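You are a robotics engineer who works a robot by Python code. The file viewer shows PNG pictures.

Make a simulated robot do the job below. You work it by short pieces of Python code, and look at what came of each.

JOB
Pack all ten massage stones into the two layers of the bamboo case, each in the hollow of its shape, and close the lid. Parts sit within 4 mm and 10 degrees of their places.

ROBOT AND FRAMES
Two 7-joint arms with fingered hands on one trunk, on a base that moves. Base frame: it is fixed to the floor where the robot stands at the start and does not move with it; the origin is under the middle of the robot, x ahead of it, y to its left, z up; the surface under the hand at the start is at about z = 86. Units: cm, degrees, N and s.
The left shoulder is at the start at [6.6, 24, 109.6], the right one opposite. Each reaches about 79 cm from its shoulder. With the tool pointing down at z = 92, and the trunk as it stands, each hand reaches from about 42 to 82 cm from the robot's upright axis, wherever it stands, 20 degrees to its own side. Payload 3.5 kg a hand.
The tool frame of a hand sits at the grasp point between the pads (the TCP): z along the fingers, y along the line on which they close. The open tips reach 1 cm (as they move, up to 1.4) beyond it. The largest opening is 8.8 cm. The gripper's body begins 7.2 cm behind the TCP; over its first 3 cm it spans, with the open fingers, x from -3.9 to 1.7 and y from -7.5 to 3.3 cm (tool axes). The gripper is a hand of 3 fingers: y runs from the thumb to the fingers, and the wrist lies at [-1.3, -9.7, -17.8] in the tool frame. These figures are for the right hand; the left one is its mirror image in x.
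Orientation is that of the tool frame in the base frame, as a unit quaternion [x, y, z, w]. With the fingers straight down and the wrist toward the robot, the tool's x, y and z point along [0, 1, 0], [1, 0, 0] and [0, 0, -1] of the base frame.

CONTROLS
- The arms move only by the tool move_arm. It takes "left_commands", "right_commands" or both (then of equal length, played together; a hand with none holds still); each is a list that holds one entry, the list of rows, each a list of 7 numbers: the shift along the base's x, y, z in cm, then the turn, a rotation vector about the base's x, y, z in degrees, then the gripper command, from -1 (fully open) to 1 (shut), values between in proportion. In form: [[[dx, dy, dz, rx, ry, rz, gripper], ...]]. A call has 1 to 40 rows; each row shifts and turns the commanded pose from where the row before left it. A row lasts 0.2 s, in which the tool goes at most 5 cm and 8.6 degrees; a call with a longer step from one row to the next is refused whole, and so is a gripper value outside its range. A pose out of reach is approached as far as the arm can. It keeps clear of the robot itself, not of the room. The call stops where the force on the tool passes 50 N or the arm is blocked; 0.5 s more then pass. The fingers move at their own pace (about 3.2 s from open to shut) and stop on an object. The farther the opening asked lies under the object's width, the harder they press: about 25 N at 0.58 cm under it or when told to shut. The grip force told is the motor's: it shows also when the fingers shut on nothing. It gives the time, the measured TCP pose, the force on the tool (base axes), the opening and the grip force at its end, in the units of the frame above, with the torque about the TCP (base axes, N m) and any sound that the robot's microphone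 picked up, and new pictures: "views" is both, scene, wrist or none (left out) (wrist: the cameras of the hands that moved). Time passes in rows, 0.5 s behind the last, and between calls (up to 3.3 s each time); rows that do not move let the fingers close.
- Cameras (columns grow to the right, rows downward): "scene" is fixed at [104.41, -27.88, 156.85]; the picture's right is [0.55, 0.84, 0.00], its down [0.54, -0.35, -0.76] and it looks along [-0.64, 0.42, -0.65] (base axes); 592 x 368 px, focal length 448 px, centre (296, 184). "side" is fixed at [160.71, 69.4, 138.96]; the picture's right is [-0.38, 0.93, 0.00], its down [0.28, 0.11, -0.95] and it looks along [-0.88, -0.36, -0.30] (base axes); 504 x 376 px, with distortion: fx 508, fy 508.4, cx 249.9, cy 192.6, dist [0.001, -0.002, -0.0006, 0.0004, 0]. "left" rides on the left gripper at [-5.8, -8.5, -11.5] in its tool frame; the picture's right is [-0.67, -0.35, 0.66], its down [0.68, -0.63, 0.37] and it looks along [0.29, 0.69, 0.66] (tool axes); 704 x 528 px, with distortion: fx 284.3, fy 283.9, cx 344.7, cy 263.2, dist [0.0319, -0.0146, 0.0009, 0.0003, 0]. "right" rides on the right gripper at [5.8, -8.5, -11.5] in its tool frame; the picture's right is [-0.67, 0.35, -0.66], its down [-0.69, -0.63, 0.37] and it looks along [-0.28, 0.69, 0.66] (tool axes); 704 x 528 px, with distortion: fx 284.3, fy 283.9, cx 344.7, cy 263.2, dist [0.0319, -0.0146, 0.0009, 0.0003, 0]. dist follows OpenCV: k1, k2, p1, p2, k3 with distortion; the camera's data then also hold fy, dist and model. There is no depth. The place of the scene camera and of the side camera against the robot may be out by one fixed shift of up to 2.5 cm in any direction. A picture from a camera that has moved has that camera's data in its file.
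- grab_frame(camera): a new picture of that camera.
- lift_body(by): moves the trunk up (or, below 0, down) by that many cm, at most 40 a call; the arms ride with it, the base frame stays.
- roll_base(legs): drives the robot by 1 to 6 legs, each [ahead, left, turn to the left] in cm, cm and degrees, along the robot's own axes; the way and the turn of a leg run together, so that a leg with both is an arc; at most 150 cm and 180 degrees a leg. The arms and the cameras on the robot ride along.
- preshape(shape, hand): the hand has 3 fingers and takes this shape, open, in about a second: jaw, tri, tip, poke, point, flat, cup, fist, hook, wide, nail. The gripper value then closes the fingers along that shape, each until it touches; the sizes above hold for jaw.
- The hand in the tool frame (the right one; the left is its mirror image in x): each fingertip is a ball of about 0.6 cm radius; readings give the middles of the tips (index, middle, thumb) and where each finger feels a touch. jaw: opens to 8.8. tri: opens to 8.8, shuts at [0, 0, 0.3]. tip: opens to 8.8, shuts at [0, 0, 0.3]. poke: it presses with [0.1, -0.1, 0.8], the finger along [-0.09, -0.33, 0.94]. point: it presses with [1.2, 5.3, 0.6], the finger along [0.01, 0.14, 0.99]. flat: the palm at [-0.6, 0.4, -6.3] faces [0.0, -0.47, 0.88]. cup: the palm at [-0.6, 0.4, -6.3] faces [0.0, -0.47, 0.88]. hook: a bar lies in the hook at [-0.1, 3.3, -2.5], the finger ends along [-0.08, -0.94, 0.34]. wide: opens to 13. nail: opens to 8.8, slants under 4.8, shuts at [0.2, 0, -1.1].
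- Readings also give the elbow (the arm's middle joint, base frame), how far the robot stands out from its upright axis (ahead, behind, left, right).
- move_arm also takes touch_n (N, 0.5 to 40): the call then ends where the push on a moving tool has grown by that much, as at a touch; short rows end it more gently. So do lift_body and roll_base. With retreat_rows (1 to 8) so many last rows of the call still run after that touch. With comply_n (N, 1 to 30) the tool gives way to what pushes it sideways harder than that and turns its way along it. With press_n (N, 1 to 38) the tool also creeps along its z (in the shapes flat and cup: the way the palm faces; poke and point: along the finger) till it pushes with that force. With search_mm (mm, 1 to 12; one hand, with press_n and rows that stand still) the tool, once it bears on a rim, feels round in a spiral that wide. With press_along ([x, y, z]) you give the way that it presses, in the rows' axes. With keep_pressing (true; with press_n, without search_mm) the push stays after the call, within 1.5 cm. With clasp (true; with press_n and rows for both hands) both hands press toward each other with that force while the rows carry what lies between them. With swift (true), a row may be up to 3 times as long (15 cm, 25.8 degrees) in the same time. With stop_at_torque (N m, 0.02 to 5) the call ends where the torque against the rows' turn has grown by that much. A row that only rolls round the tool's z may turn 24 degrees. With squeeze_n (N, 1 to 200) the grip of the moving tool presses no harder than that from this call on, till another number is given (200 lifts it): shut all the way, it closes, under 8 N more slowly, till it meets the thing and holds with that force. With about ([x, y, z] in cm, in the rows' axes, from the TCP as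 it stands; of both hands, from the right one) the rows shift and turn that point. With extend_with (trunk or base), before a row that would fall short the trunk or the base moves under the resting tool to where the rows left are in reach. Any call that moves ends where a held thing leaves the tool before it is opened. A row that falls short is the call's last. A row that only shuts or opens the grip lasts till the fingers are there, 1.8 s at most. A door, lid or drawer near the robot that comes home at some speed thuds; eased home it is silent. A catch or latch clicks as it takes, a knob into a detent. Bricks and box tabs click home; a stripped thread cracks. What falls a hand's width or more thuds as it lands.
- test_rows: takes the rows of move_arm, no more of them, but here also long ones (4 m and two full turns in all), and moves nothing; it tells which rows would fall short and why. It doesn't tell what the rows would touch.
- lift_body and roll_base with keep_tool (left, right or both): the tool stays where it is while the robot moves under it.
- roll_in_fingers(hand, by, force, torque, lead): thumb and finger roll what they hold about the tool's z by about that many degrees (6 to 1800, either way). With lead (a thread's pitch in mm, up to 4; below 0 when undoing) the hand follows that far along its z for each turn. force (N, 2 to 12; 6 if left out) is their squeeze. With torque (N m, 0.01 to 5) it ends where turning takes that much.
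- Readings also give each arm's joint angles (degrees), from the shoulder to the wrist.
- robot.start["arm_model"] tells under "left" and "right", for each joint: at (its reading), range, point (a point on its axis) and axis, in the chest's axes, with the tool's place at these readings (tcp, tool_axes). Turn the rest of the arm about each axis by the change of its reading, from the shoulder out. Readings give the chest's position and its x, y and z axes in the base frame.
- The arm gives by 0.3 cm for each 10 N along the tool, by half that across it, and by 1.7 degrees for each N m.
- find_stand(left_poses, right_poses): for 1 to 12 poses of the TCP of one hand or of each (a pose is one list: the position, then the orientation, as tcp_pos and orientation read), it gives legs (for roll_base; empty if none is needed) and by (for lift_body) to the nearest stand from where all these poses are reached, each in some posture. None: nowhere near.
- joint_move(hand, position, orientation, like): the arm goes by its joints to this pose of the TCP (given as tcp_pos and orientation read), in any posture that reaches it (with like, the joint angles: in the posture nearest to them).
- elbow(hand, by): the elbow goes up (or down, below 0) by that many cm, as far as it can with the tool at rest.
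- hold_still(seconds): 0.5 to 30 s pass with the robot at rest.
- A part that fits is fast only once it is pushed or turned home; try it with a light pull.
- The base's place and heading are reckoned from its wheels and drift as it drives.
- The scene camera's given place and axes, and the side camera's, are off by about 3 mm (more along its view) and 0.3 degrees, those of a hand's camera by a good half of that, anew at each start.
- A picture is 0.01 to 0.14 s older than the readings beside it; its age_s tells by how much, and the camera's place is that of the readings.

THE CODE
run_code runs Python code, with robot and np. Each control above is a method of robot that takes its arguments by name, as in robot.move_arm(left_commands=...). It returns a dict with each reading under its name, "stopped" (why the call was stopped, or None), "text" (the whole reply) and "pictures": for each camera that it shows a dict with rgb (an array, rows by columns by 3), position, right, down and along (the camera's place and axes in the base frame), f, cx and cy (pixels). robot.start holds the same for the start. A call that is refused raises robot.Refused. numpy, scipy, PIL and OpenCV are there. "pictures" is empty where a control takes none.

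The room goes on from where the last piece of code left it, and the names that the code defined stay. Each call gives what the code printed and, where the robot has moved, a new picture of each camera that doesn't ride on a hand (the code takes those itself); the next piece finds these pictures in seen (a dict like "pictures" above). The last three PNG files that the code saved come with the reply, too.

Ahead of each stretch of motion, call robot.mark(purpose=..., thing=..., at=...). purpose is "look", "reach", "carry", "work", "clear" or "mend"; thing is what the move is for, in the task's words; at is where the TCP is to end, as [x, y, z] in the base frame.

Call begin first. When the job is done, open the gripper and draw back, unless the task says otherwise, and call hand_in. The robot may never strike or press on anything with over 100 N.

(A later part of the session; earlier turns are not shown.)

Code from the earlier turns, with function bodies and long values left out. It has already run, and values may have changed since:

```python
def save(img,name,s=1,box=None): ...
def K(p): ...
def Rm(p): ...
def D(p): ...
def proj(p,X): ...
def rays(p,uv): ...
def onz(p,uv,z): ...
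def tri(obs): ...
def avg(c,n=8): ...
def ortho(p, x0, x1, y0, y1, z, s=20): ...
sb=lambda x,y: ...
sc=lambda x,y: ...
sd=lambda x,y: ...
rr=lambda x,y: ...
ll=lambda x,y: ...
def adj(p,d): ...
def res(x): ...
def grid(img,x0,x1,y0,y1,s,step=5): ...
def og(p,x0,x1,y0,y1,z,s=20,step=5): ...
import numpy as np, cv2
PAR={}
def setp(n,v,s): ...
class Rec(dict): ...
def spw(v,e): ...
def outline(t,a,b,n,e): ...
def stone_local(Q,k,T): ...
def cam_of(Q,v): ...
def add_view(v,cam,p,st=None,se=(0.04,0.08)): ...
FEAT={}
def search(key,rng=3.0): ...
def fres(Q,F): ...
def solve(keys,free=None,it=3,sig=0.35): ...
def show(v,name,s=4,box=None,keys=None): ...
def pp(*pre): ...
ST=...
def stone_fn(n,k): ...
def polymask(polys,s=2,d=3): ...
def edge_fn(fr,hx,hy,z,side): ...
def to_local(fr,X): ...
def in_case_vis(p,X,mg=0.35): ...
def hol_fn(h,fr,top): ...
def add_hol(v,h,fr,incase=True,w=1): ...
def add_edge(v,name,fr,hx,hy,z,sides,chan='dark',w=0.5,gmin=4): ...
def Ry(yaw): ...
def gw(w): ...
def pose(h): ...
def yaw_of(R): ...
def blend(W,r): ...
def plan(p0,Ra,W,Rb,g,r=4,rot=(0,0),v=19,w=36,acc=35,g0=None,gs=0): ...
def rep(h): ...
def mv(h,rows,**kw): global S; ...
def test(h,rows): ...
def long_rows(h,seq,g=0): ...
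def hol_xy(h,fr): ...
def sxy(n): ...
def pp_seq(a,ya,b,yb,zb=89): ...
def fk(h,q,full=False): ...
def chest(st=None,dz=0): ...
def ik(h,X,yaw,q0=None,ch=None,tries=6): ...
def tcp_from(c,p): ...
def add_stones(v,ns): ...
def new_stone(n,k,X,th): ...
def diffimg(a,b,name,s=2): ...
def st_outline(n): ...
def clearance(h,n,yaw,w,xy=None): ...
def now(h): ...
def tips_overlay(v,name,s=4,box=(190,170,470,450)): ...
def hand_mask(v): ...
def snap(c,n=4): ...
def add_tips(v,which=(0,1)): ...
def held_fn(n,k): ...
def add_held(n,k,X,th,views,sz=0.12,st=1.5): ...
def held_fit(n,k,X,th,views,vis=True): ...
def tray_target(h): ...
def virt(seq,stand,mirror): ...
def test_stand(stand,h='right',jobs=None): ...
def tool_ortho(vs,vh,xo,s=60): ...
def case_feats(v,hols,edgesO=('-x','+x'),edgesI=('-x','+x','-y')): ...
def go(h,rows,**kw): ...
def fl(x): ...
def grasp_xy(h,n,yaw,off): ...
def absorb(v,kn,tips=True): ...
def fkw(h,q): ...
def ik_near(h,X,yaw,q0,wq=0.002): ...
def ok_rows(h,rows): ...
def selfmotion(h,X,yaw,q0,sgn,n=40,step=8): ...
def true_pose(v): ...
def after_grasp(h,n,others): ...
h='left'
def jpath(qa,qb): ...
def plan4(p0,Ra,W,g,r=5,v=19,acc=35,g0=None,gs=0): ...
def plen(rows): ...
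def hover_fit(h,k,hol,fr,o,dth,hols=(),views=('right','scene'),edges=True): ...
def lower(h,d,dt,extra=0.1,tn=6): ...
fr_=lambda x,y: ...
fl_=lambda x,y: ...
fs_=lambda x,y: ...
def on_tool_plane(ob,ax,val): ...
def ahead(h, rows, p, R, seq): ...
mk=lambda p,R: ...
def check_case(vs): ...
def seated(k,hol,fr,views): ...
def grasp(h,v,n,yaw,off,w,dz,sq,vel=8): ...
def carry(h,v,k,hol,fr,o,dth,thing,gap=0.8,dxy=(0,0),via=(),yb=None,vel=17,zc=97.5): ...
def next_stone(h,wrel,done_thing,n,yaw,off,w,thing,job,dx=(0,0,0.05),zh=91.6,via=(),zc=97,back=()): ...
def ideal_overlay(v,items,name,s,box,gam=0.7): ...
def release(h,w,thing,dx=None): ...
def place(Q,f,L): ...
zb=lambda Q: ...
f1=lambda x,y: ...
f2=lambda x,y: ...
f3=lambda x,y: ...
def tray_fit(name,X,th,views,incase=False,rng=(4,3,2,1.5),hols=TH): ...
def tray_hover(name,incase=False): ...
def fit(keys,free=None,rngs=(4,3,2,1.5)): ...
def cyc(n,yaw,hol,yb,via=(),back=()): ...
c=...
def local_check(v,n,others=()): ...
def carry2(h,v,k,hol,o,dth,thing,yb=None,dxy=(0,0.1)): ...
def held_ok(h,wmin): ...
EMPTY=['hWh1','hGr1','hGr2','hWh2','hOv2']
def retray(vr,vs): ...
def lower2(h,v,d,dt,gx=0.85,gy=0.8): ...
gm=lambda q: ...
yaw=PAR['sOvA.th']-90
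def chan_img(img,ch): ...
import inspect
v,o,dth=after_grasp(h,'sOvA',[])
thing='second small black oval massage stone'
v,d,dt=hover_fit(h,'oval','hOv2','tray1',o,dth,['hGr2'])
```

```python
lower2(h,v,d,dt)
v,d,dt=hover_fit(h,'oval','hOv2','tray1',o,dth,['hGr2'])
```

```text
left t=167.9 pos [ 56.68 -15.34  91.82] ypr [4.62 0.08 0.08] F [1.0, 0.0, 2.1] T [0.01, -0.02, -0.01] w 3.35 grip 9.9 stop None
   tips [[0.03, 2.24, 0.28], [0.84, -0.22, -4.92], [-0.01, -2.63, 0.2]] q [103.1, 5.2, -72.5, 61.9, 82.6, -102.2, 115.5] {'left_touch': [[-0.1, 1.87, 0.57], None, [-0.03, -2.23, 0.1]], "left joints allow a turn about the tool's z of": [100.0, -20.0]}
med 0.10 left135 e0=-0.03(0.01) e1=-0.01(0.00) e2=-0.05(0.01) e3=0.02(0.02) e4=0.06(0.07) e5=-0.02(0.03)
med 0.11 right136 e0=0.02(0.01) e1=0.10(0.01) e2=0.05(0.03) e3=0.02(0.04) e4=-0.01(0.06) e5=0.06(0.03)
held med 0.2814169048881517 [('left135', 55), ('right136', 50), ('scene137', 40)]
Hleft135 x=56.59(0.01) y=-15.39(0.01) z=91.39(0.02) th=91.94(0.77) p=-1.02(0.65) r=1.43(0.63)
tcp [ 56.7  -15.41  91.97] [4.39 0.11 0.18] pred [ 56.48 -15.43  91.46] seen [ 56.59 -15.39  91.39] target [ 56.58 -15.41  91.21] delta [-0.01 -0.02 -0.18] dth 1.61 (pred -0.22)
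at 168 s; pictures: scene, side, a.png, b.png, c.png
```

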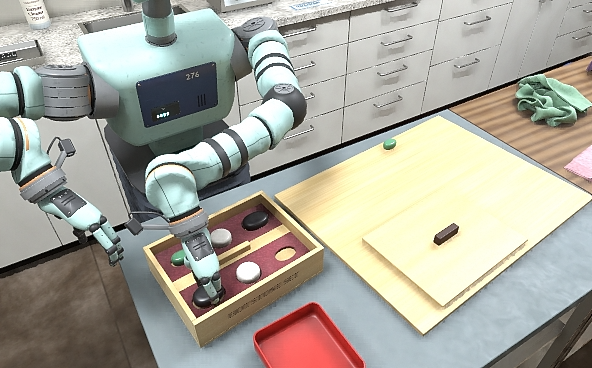

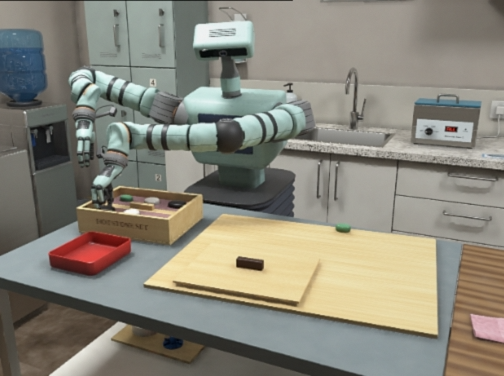

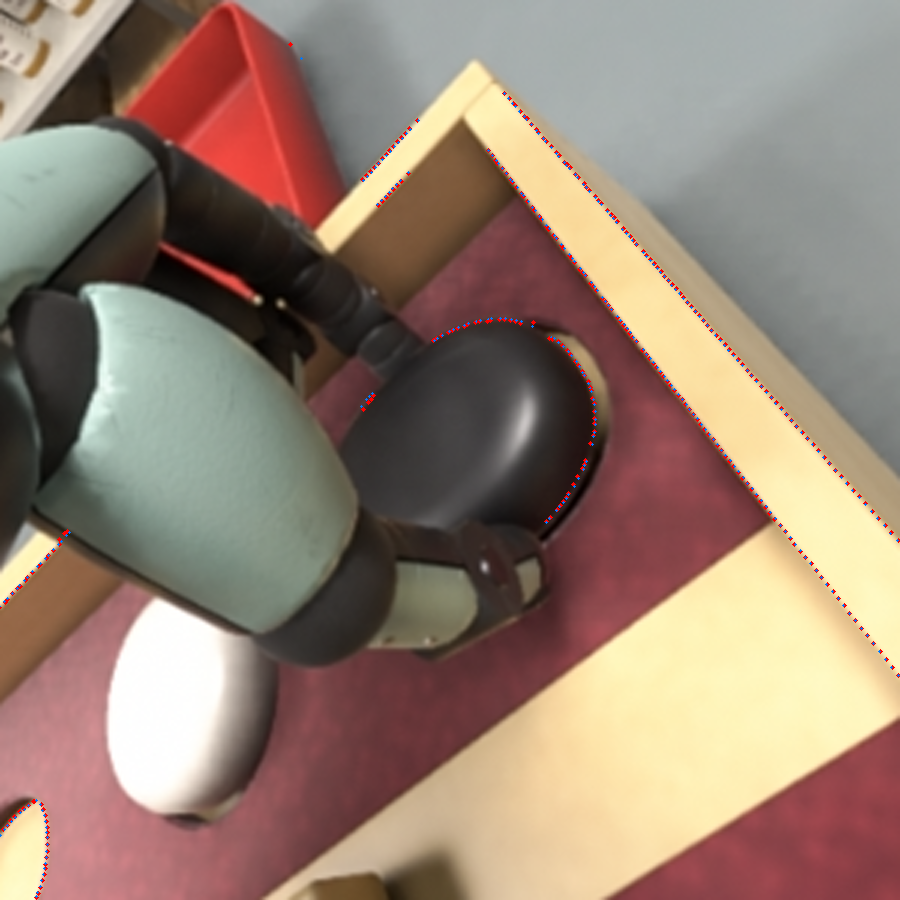

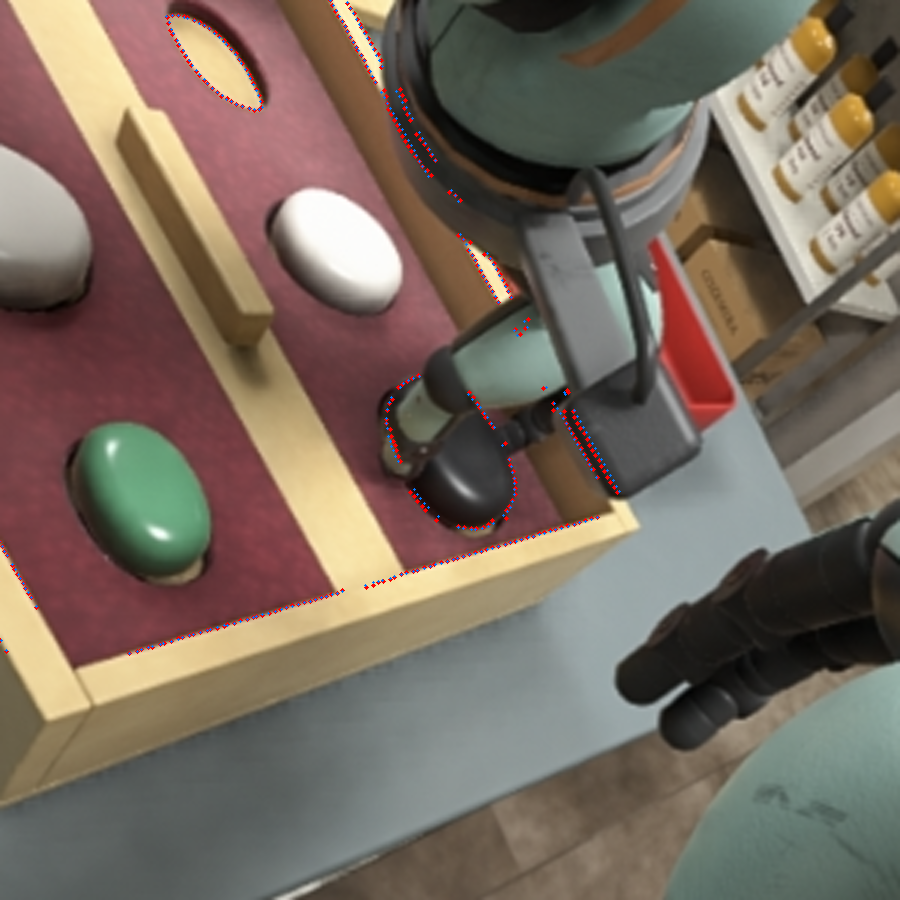

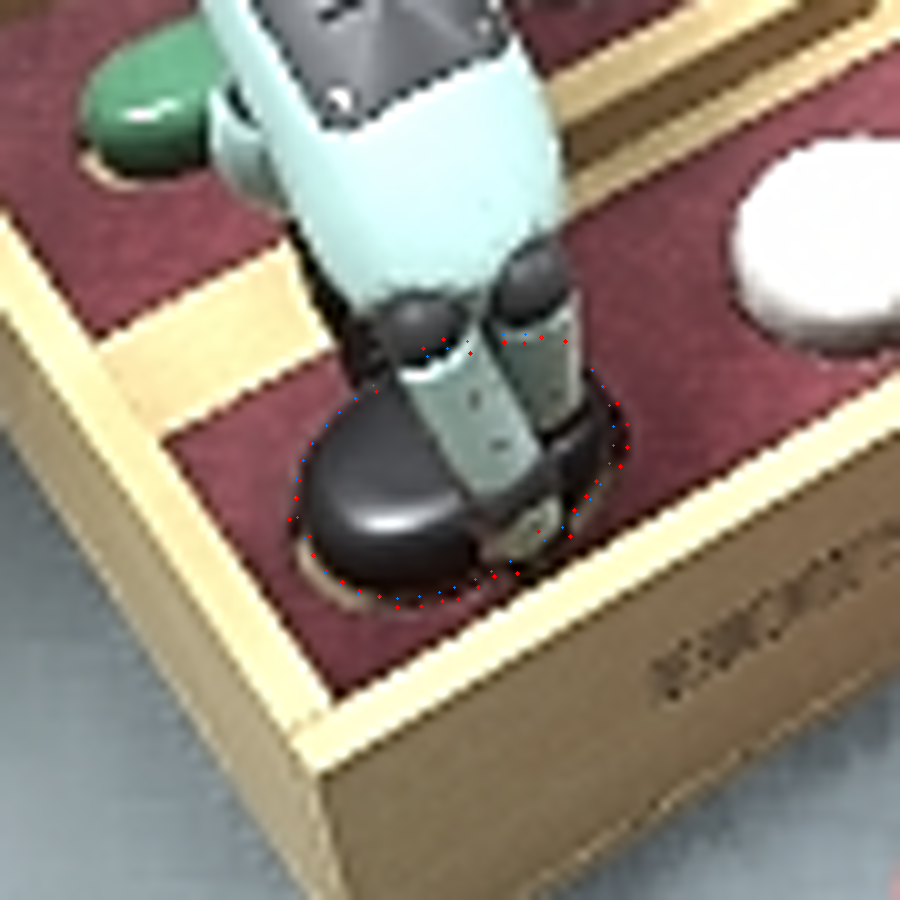

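```python
done_thing=thing; thing='second green massage stone'
yaw=PAR['sGrB.th']-90
v,vr,vs=next_stone(h,4.5,done_thing,'sGrB',yaw,(0,-0.12),4.0,thing,(sxy('sGrB'),yaw,hol_xy('hGr2','tray1'),4,91.9),zh=91.2,zc=96.6)
seated('oval','hOv2','tray1',[vr,vs])
print(local_check(v,'sGrB'))
```

```text
left t=169.2 pos [ 56.71 -15.33  91.79] ypr [4.62 0.08 0.08] F [-1.2, -0.6, 1.5] T [-0.01, -0.03, -0.04] w 4.59 grip 0.1 stop None
   tips [[0.07, 2.86, 0.23], [0.84, -0.22, -4.92], [-0.02, -3.14, 0.28]] q [103.1, 5.1, -72.5, 61.7, 82.6, -102.0, 115.3] {'left_mean force': [-0.41, 0.0, 1.64], 'left_touch': [[-0.4, 3.11, 0.97], None, None], 'right_mean force': [-0.13, 0.09, -0.32], "left joints allow a turn about the tool's z of": [100.0, -20.0]}
left t=174.8 pos [37.15 45.01 91.06] ypr [ 5.43 -0.01  0.16] F [-0.5, 0.6, 0.4] T [0.01, -0.02, 0.0] w 4.0 grip 0.1 stop None
   tips [[0.05, 2.6, 0.32], [0.79, -0.3, -3.92], [0.09, -2.72, 0.28]] q [60.5, 131.2, -77.4, 134.1, 74.5, -27.7, 57.6] {"left joints allow a turn about the tool's z of": [0.0, -70.0]}
case shift {'case.x': np.float64(0.01), 'case.y': np.float64(-0.01), 'case.th': np.float64(-0.04)}
hOv2 off [-0.15  0.04  0.09] yaw -0.0 p -1.6 r 0.9 sd [0.03 0.02 0.02 0.94 2.22]
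left138 e0=-0.01(0.02) e1=-0.14(0.01) e2=-0.03(0.03) e3=-0.02(0.08) e4=0.00(0.08) e5=-0.01(0.08)
[('sGrB', 0.11, 45)] [37.06 44.86 91.24] [ 5.28 -0.03  0.07]
True
at 175 s; pictures: scene, side, b.png, a.png
```

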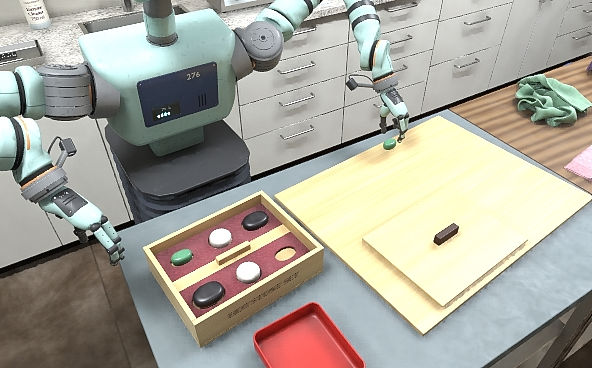

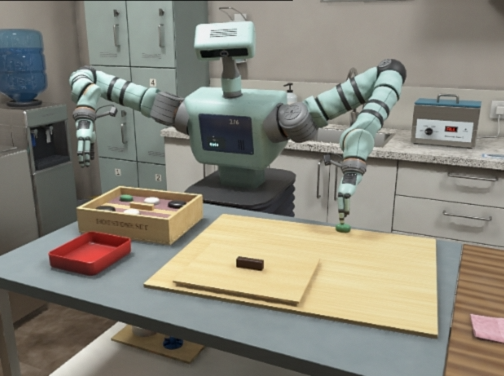

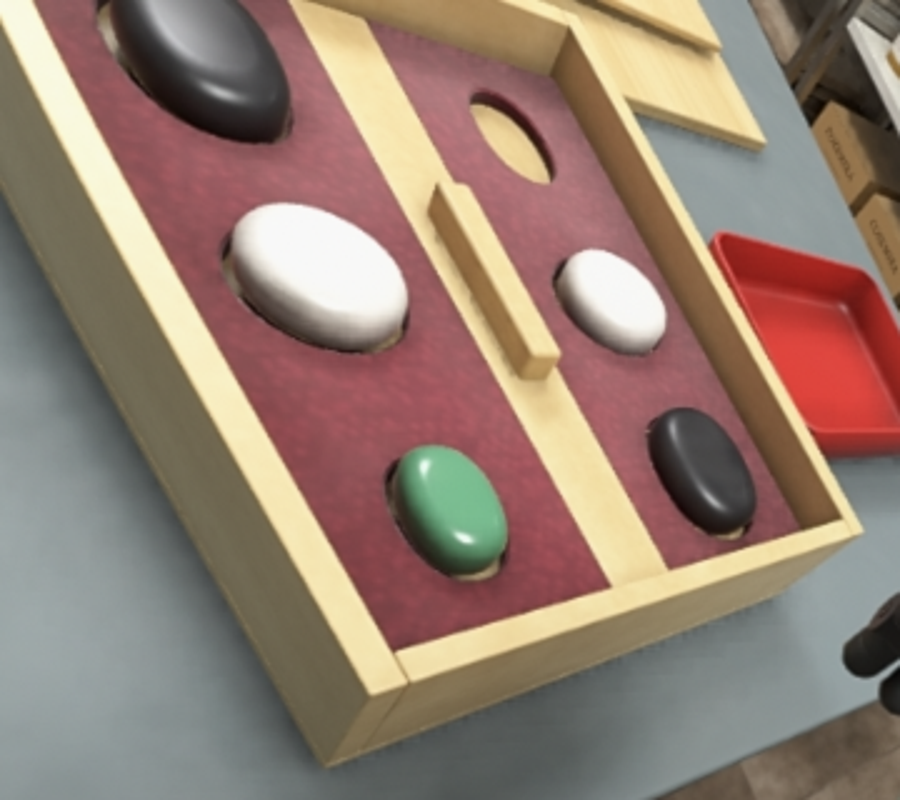

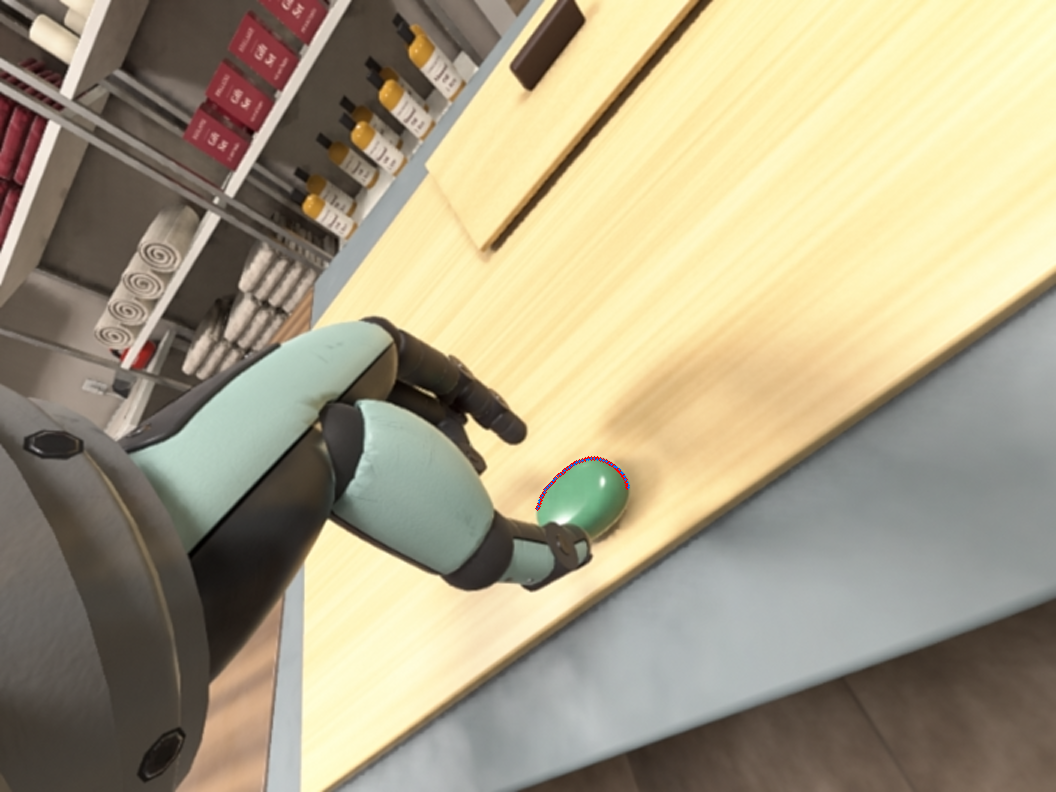

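```python
if 'hOv2' in EMPTY: EMPTY.remove('hOv2')
vlid=[v]
p,R=true_pose(v); sq=pp_seq(grasp_xy(h,'sGrB',yaw,(0,-0.12)),yaw,hol_xy('hGr2','tray1'),4,91.9)
t=ahead(h,[],p,R,sq[1:5]); print(t)
assert t.startswith('every')
grasp(h,v,'sGrB',yaw,(0,-0.12),3.8,1.63,9)
held_ok(h,1.8)
v,o,dth=after_grasp(h,'sGrB',[]); vlid.append(v)
```

```text
every row is in reach
target [36.93 44.91] 88.7279474271011 4.961092192164969 5
left t=177.4 pos [36.95 44.98 88.32] ypr [ 4.87  0.08 -0.08] F [-0.2, 0.2, -0.6] T [0.01, -0.02, 0.0] w 2.3 grip 9.1 stop None
   tips [[-0.06, 1.8, 0.28], [0.71, -0.28, -4.36], [0.01, -1.65, 0.16]] q [61.2, 127.9, -82.6, 133.6, 62.4, -26.2, 65.5] {'left_touch': [[-0.11, 1.41, 0.3], None, [-0.18, -1.2, 0.22]], "left joints allow a turn about the tool's z of": [0.0, -70.0]}
held med 0.319597674533937 [('left141', 39), ('scene142', 19)]
Gleft141 x=36.90(0.03) y=44.76(0.01) z=88.25(0.03) th=99.90(1.42) p=1.34(1.17) r=-0.24(1.46)
tcp [36.86 44.79 88.56] [ 4.83 -0.04  0.05] in hand [-0.03  0.04  0.31] 95.06402788634664
at 177 s; pictures: scene, side, a.png
```

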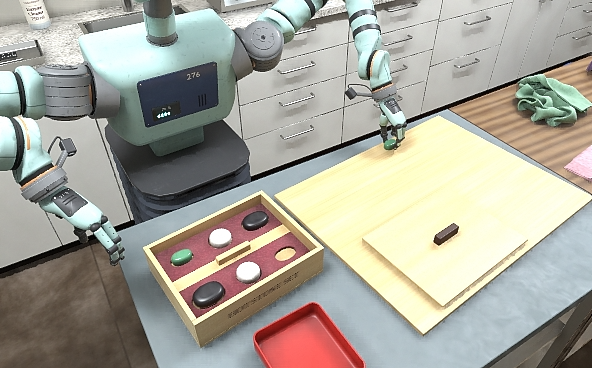

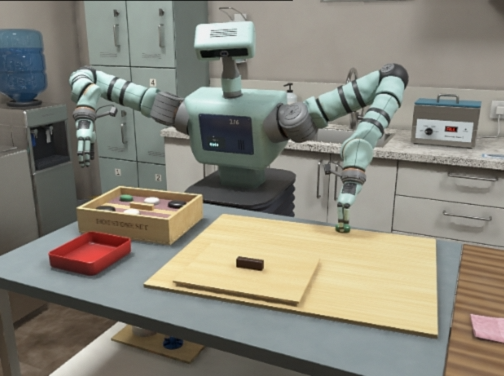

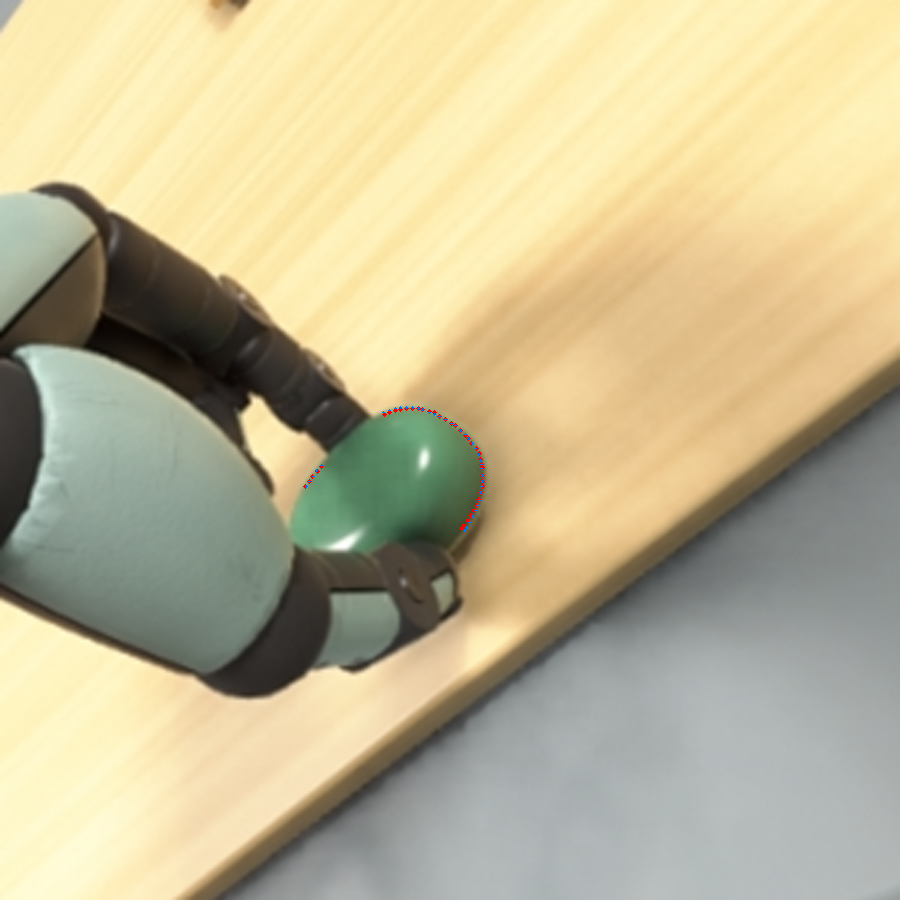

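```python
k=ST['sGrB'][0]; print(k)
dth=93.0; o=np.array([-0.03,0.04,0.36])
carry2(h,v,k,'hGr2',o,dth,thing,dxy=(-0.1,0.15))
held_ok(h,1.8)
v,d,dt=hover_fit(h,k,'hGr2','tray1',o,dth,[])
```

```text
green
left t=182.1 pos [55.6   1.25 92.87] ypr [ 0.65  0.08 -0.08] F [-1.0, -1.3, -0.1] T [0.01, 0.01, -0.05] w 2.29 grip 9.4 stop None
   tips [[-0.06, 1.8, 0.28], [0.77, -0.18, -4.91], [-0.15, -1.68, 0.18]] q [91.3, 37.2, -67.5, 100.7, 84.4, -107.1, 115.9] {'left_touch': [[-0.13, 1.46, 0.29], None, [-0.28, -1.23, 0.26]], "left joints allow a turn about the tool's z of": [160.0, -70.0]}
via []
med 0.10 left143 e0=-0.02(0.03) e1=-0.00(0.04) e2=-0.04(0.03) e3=-0.01(0.06) e4=0.03(0.08) e5=0.01(0.07)
med 0.10 right144 e0=0.03(0.01) e1=0.05(0.01) e2=0.04(0.03) e3=0.05(0.06) e4=-0.01(0.07) e5=0.04(0.04)
held med 0.2059439794331363 [('left143', 35), ('right144', 43), ('scene145', 17)]
Hleft143 x=55.64(0.02) y=0.92(0.01) z=92.78(0.01) th=97.10(1.15) p=2.69(0.63) r=1.00(1.27)
tcp [55.65  1.08 92.9 ] [0.59 0.14 0.01] pred [55.69  1.05 92.54] seen [55.64  0.92 92.78] target [55.57  0.95 91.22] delta [-0.07  0.03 -1.56] dth -3.56 (pred -0.04)
at 182 s; pictures: scene, side, a.png, b.png, c.png
```

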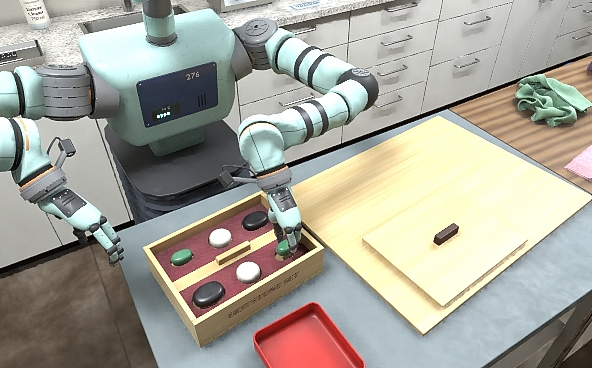

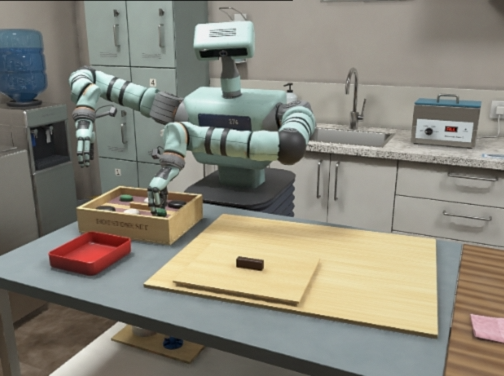

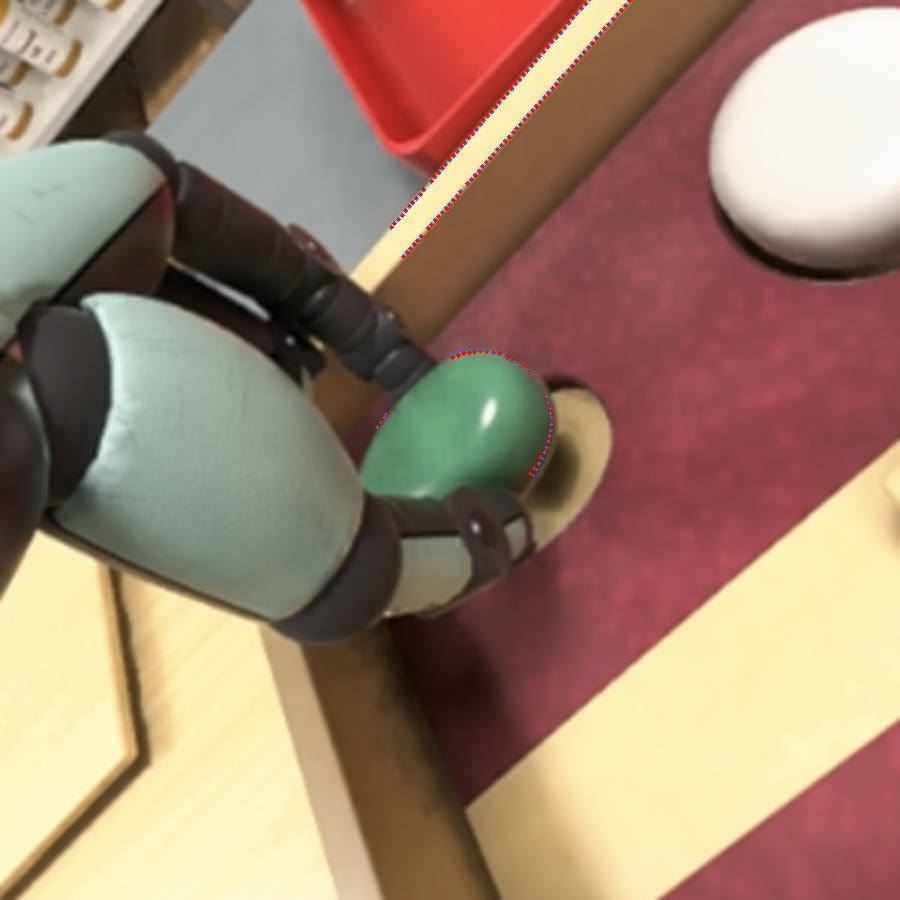

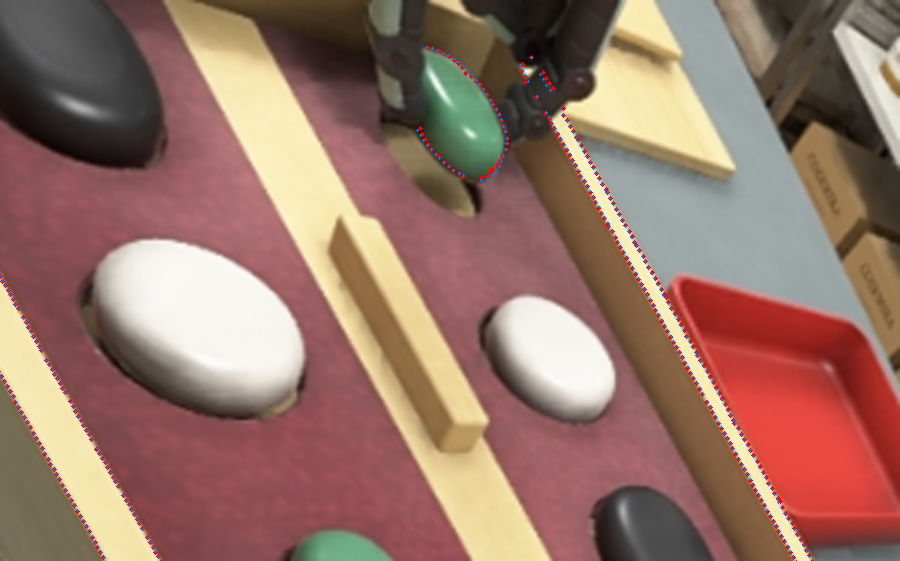

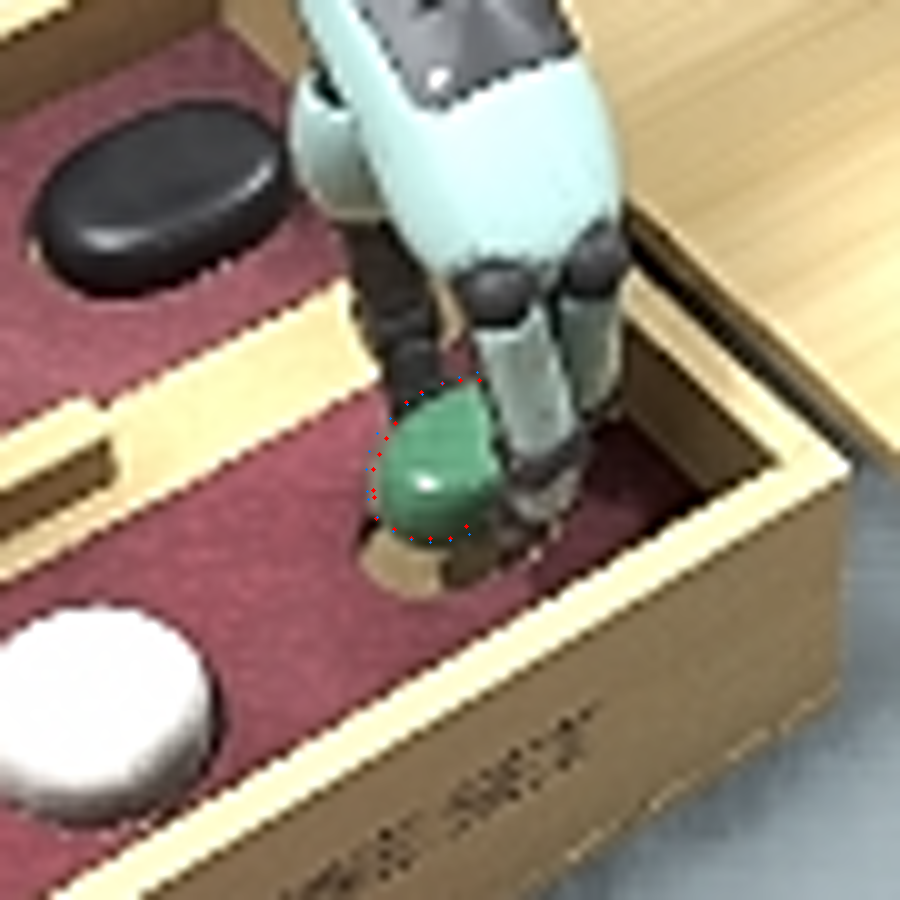

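```python
vlid.append(v)
p,R=true_pose(v); o=R.inv().apply(np.array([PAR['H'+v+'.'+q] for q in 'xyz'])-p); dth=96.0
lower2(h,v,d,-3.0)
v,d,dt=hover_fit(h,k,'hGr2','tray1',o,dth,[]); vlid.append(v)
```

```text
left t=183.5 pos [55.33  1.44 91.73] ypr [-1.94  0.33  0.16] F [0.3, -0.5, -1.2] T [0.02, -0.02, 0.02] w 2.29 grip 9.0 stop None
   tips [[-0.06, 1.8, 0.28], [0.77, -0.18, -4.91], [-0.15, -1.68, 0.18]] q [89.6, 37.7, -67.3, 101.5, 82.2, -104.7, 112.4] {'left_touch': [[-0.06, 1.46, 0.26], None, [-0.14, -1.27, 0.33]], "left joints allow a turn about the tool's z of": [150.0, -80.0]}
med 0.10 left146 e0=0.04(0.03) e1=0.00(0.04) e2=0.03(0.02) e3=-0.03(0.06) e4=0.00(0.08) e5=0.03(0.07)
med 0.10 right147 e0=0.02(0.01) e1=0.05(0.01) e2=0.04(0.03) e3=0.05(0.06) e4=-0.01(0.07) e5=0.05(0.04)
held med 0.3671502240315171 [('left146', 36), ('right147', 45), ('scene148', 18)]
Hleft146 x=55.67(0.02) y=1.42(0.01) z=91.51(0.02) th=93.92(1.03) p=-1.26(0.76) r=-0.55(1.38)
tcp [55.49  1.48 91.88] [-2.09  0.25  0.19] pred [55.46  1.32 91.76] seen [55.67  1.42 91.51] target [55.57  0.95 91.22] delta [-0.1  -0.47 -0.29] dth -0.37 (pred -0.36)
at 184 s; pictures: scene, side, a.png, b.png, c.png
```

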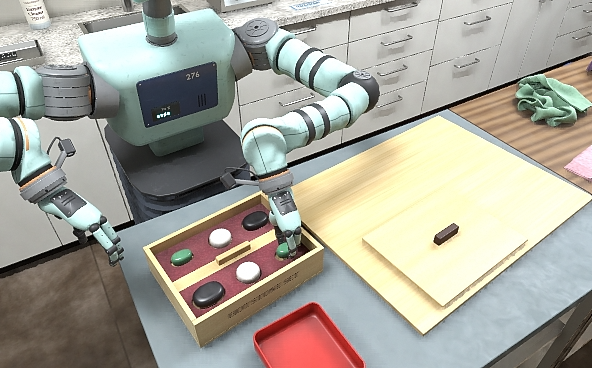

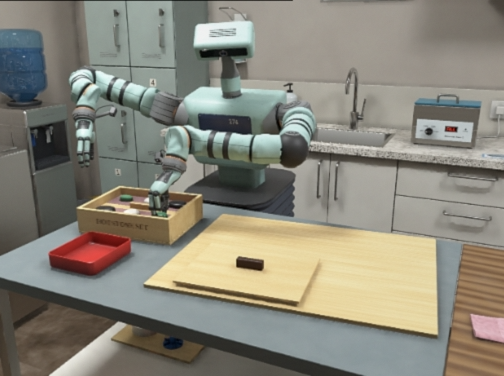

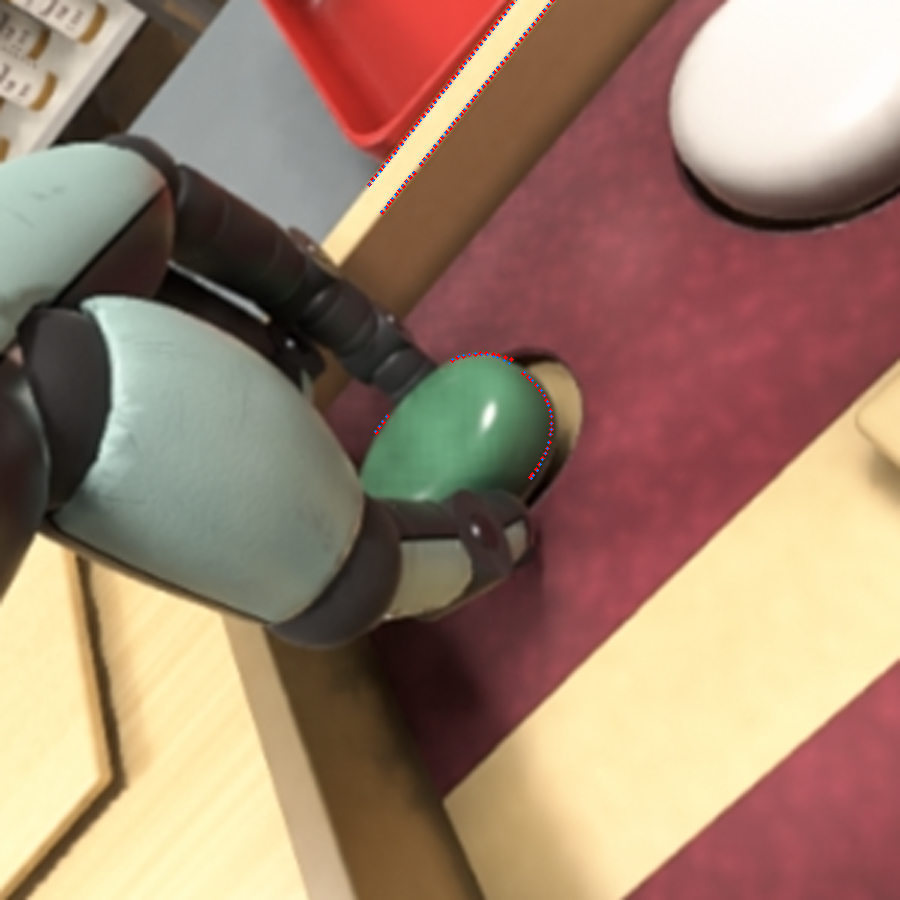

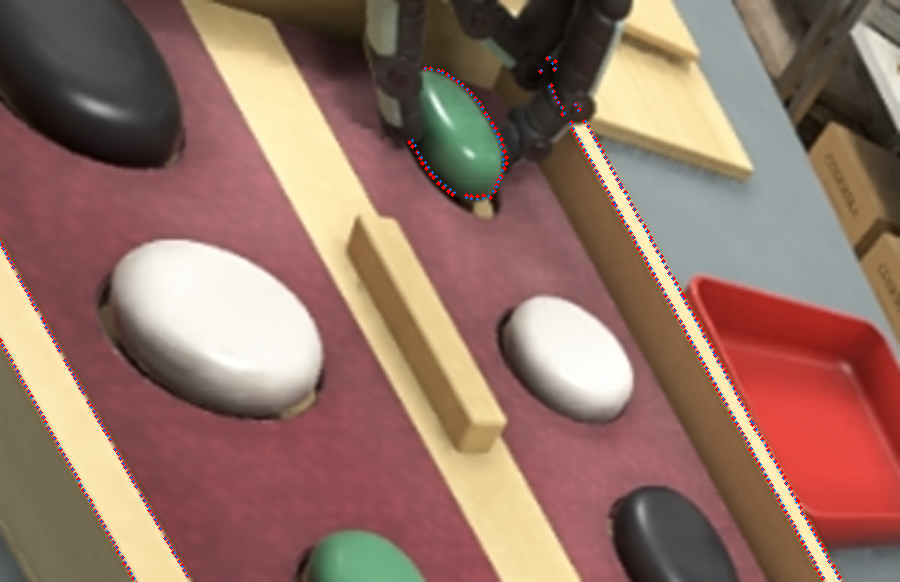

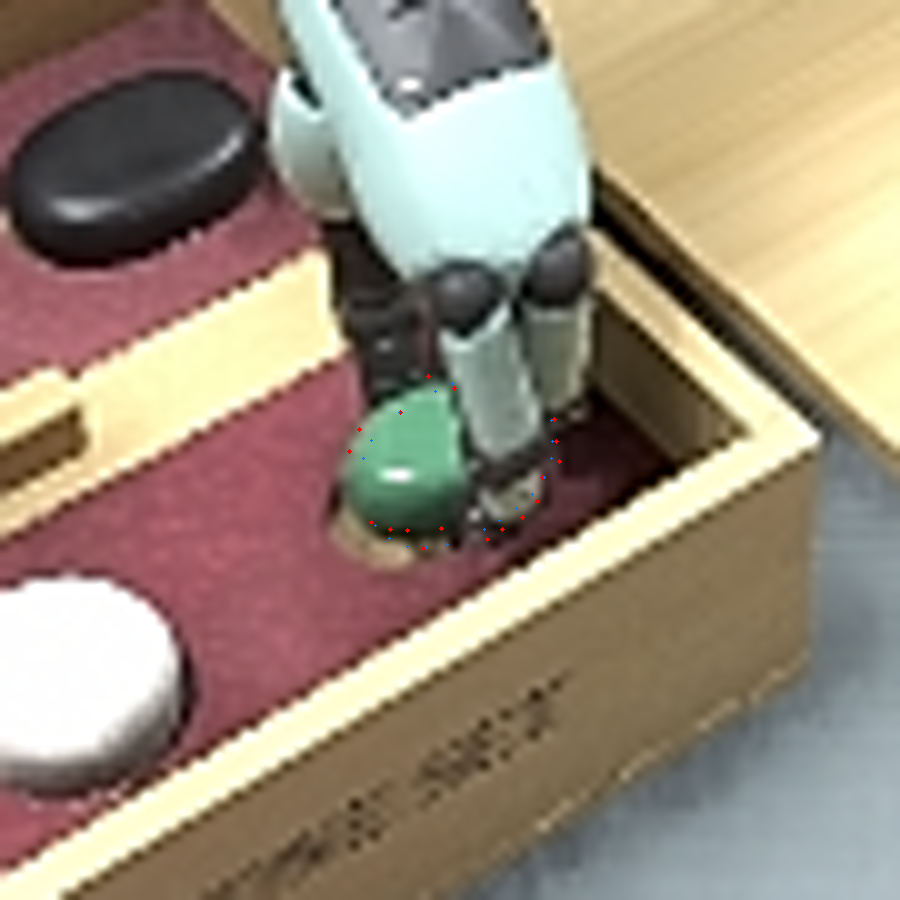

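```python
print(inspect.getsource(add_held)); 
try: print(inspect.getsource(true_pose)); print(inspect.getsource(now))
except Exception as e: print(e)
for q in ['left143','left146']:
    kn=add_edge(q,'caseO','case','case.ox','case.oy','case.top',['-x','+x','-y'])+add_edge(q,'caseI','case','case.ix','case.iy','case.top',['-x','+x','-y','+y'])
    r=fit(kn,lambda n:n.startswith(q+'.'),(3,2,1.5)); pp(q); print(true_pose(q)[0],[(kk[1],0 if FEAT[kk]['m'] is None else len(FEAT[kk]['m'][0])) for kk in kn])
p,R=true_pose('left146'); X0=p+R.apply(o); print(X0,o)
kh=add_held('K146',k,X0,yaw_of(R)[0]+dth,['left146','right147'])
r=fit(kh,lambda q:q.startswith('K146.'),(1.5,1.2)); print(r); pp('K146')
for kk in list(FEAT):
    if kk[1].startswith('Hleft146'): del FEAT[kk]
c=proj(cam_of(PAR,'right147'),X0)[0].astype(int)
show('right147','a.png',10,(c[0]-45,max(0,c[1]-45),c[0]+45,c[1]+45))
show('left146','b.png',1.5)
```

```text
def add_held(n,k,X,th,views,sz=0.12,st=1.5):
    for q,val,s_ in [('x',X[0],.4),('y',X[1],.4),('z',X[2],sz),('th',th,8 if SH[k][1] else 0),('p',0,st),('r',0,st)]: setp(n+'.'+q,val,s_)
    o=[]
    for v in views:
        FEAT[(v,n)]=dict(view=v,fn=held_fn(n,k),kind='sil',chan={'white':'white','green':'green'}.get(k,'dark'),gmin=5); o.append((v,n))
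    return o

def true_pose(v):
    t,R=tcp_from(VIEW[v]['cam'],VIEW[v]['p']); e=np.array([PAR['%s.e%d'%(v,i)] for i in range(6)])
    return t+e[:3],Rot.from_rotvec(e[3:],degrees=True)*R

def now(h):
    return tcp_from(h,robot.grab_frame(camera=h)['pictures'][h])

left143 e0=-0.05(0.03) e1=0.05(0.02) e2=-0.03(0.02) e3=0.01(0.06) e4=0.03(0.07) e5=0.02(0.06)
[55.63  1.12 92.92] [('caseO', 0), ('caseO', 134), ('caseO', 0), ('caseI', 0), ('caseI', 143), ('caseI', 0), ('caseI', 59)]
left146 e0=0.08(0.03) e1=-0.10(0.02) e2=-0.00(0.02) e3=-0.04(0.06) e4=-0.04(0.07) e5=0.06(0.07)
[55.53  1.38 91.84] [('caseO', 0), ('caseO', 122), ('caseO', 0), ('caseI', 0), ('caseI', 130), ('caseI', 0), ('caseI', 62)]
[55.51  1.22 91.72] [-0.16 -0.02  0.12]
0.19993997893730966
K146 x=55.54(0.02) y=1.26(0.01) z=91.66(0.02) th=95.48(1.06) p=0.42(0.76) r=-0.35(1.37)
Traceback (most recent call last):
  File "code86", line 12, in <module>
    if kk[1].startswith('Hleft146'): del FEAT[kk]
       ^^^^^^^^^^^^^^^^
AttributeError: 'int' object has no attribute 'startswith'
at 184 s; pictures: none, as the robot has not moved
```

```python
go(h,[[0.03,-0.27,-0.02,0,0,0,1],[0,0,-0.1,0,0,0,1]],touch_n=4)
v=snap(h); vr=snap('right')
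kn=add_edge(v,'caseO','case','case.ox','case.oy','case.top',['+x'])+add_edge(v,'caseI','case','case.ix','case.iy','case.top',['+x','+y'])
fit(kn,lambda n:n.startswith(v+'.'),(3,2,1.5)); pp(v)
for i in range(6): PAR['%s.e%d'%(vr,i)]=PAR['right147.e%d'%i]
p,R=true_pose(v); X0=p+R.apply(o); print(p,X0,hol_xy('hGr2','tray1'))
kh=add_held('K'+v,k,X0,yaw_of(R)[0]+dth,[v,vr])
r=fit(kh,lambda q:q.startswith('K'+v+'.'),(1.5,1.2)); print(r); pp('K'+v)
c=proj(cam_of(PAR,vr),X0)[0].astype(int)
show(vr,'a.png',10,(c[0]-45,max(0,c[1]-45),c[0]+45,c[1]+45))
show(v,'b.png',3,(230,150,530,450)); vlid.append(v)
```

```text
left t=184.2 pos [55.39  1.06 91.73] ypr [-1.94  0.24  0.08] F [-0.3, 1.8, 1.0] T [-0.02, 0.0, 0.01] w 2.29 grip 8.6 stop None
   tips [[-0.06, 1.8, 0.28], [0.77, -0.18, -4.91], [-0.15, -1.68, 0.18]] q [89.7, 37.2, -67.4, 101.3, 82.2, -104.9, 112.7] {'left_touch': [[-0.08, 1.5, 0.48], None, [-0.22, -1.19, 0.2]], "left joints allow a turn about the tool's z of": [150.0, -80.0]}
left149 e0=0.06(0.03) e1=-0.06(0.02) e2=-0.00(0.02) e3=-0.04(0.06) e4=-0.04(0.07) e5=0.07(0.07)
[55.36  1.   91.91] [55.34  0.84 91.79] [55.57  0.95]
0.23448820660675185
Kleft149 x=55.40(0.02) y=0.89(0.01) z=91.71(0.02) th=95.59(1.11) p=0.23(0.76) r=0.44(1.31)
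at 184 s; pictures: scene, side, a.png, b.png
```

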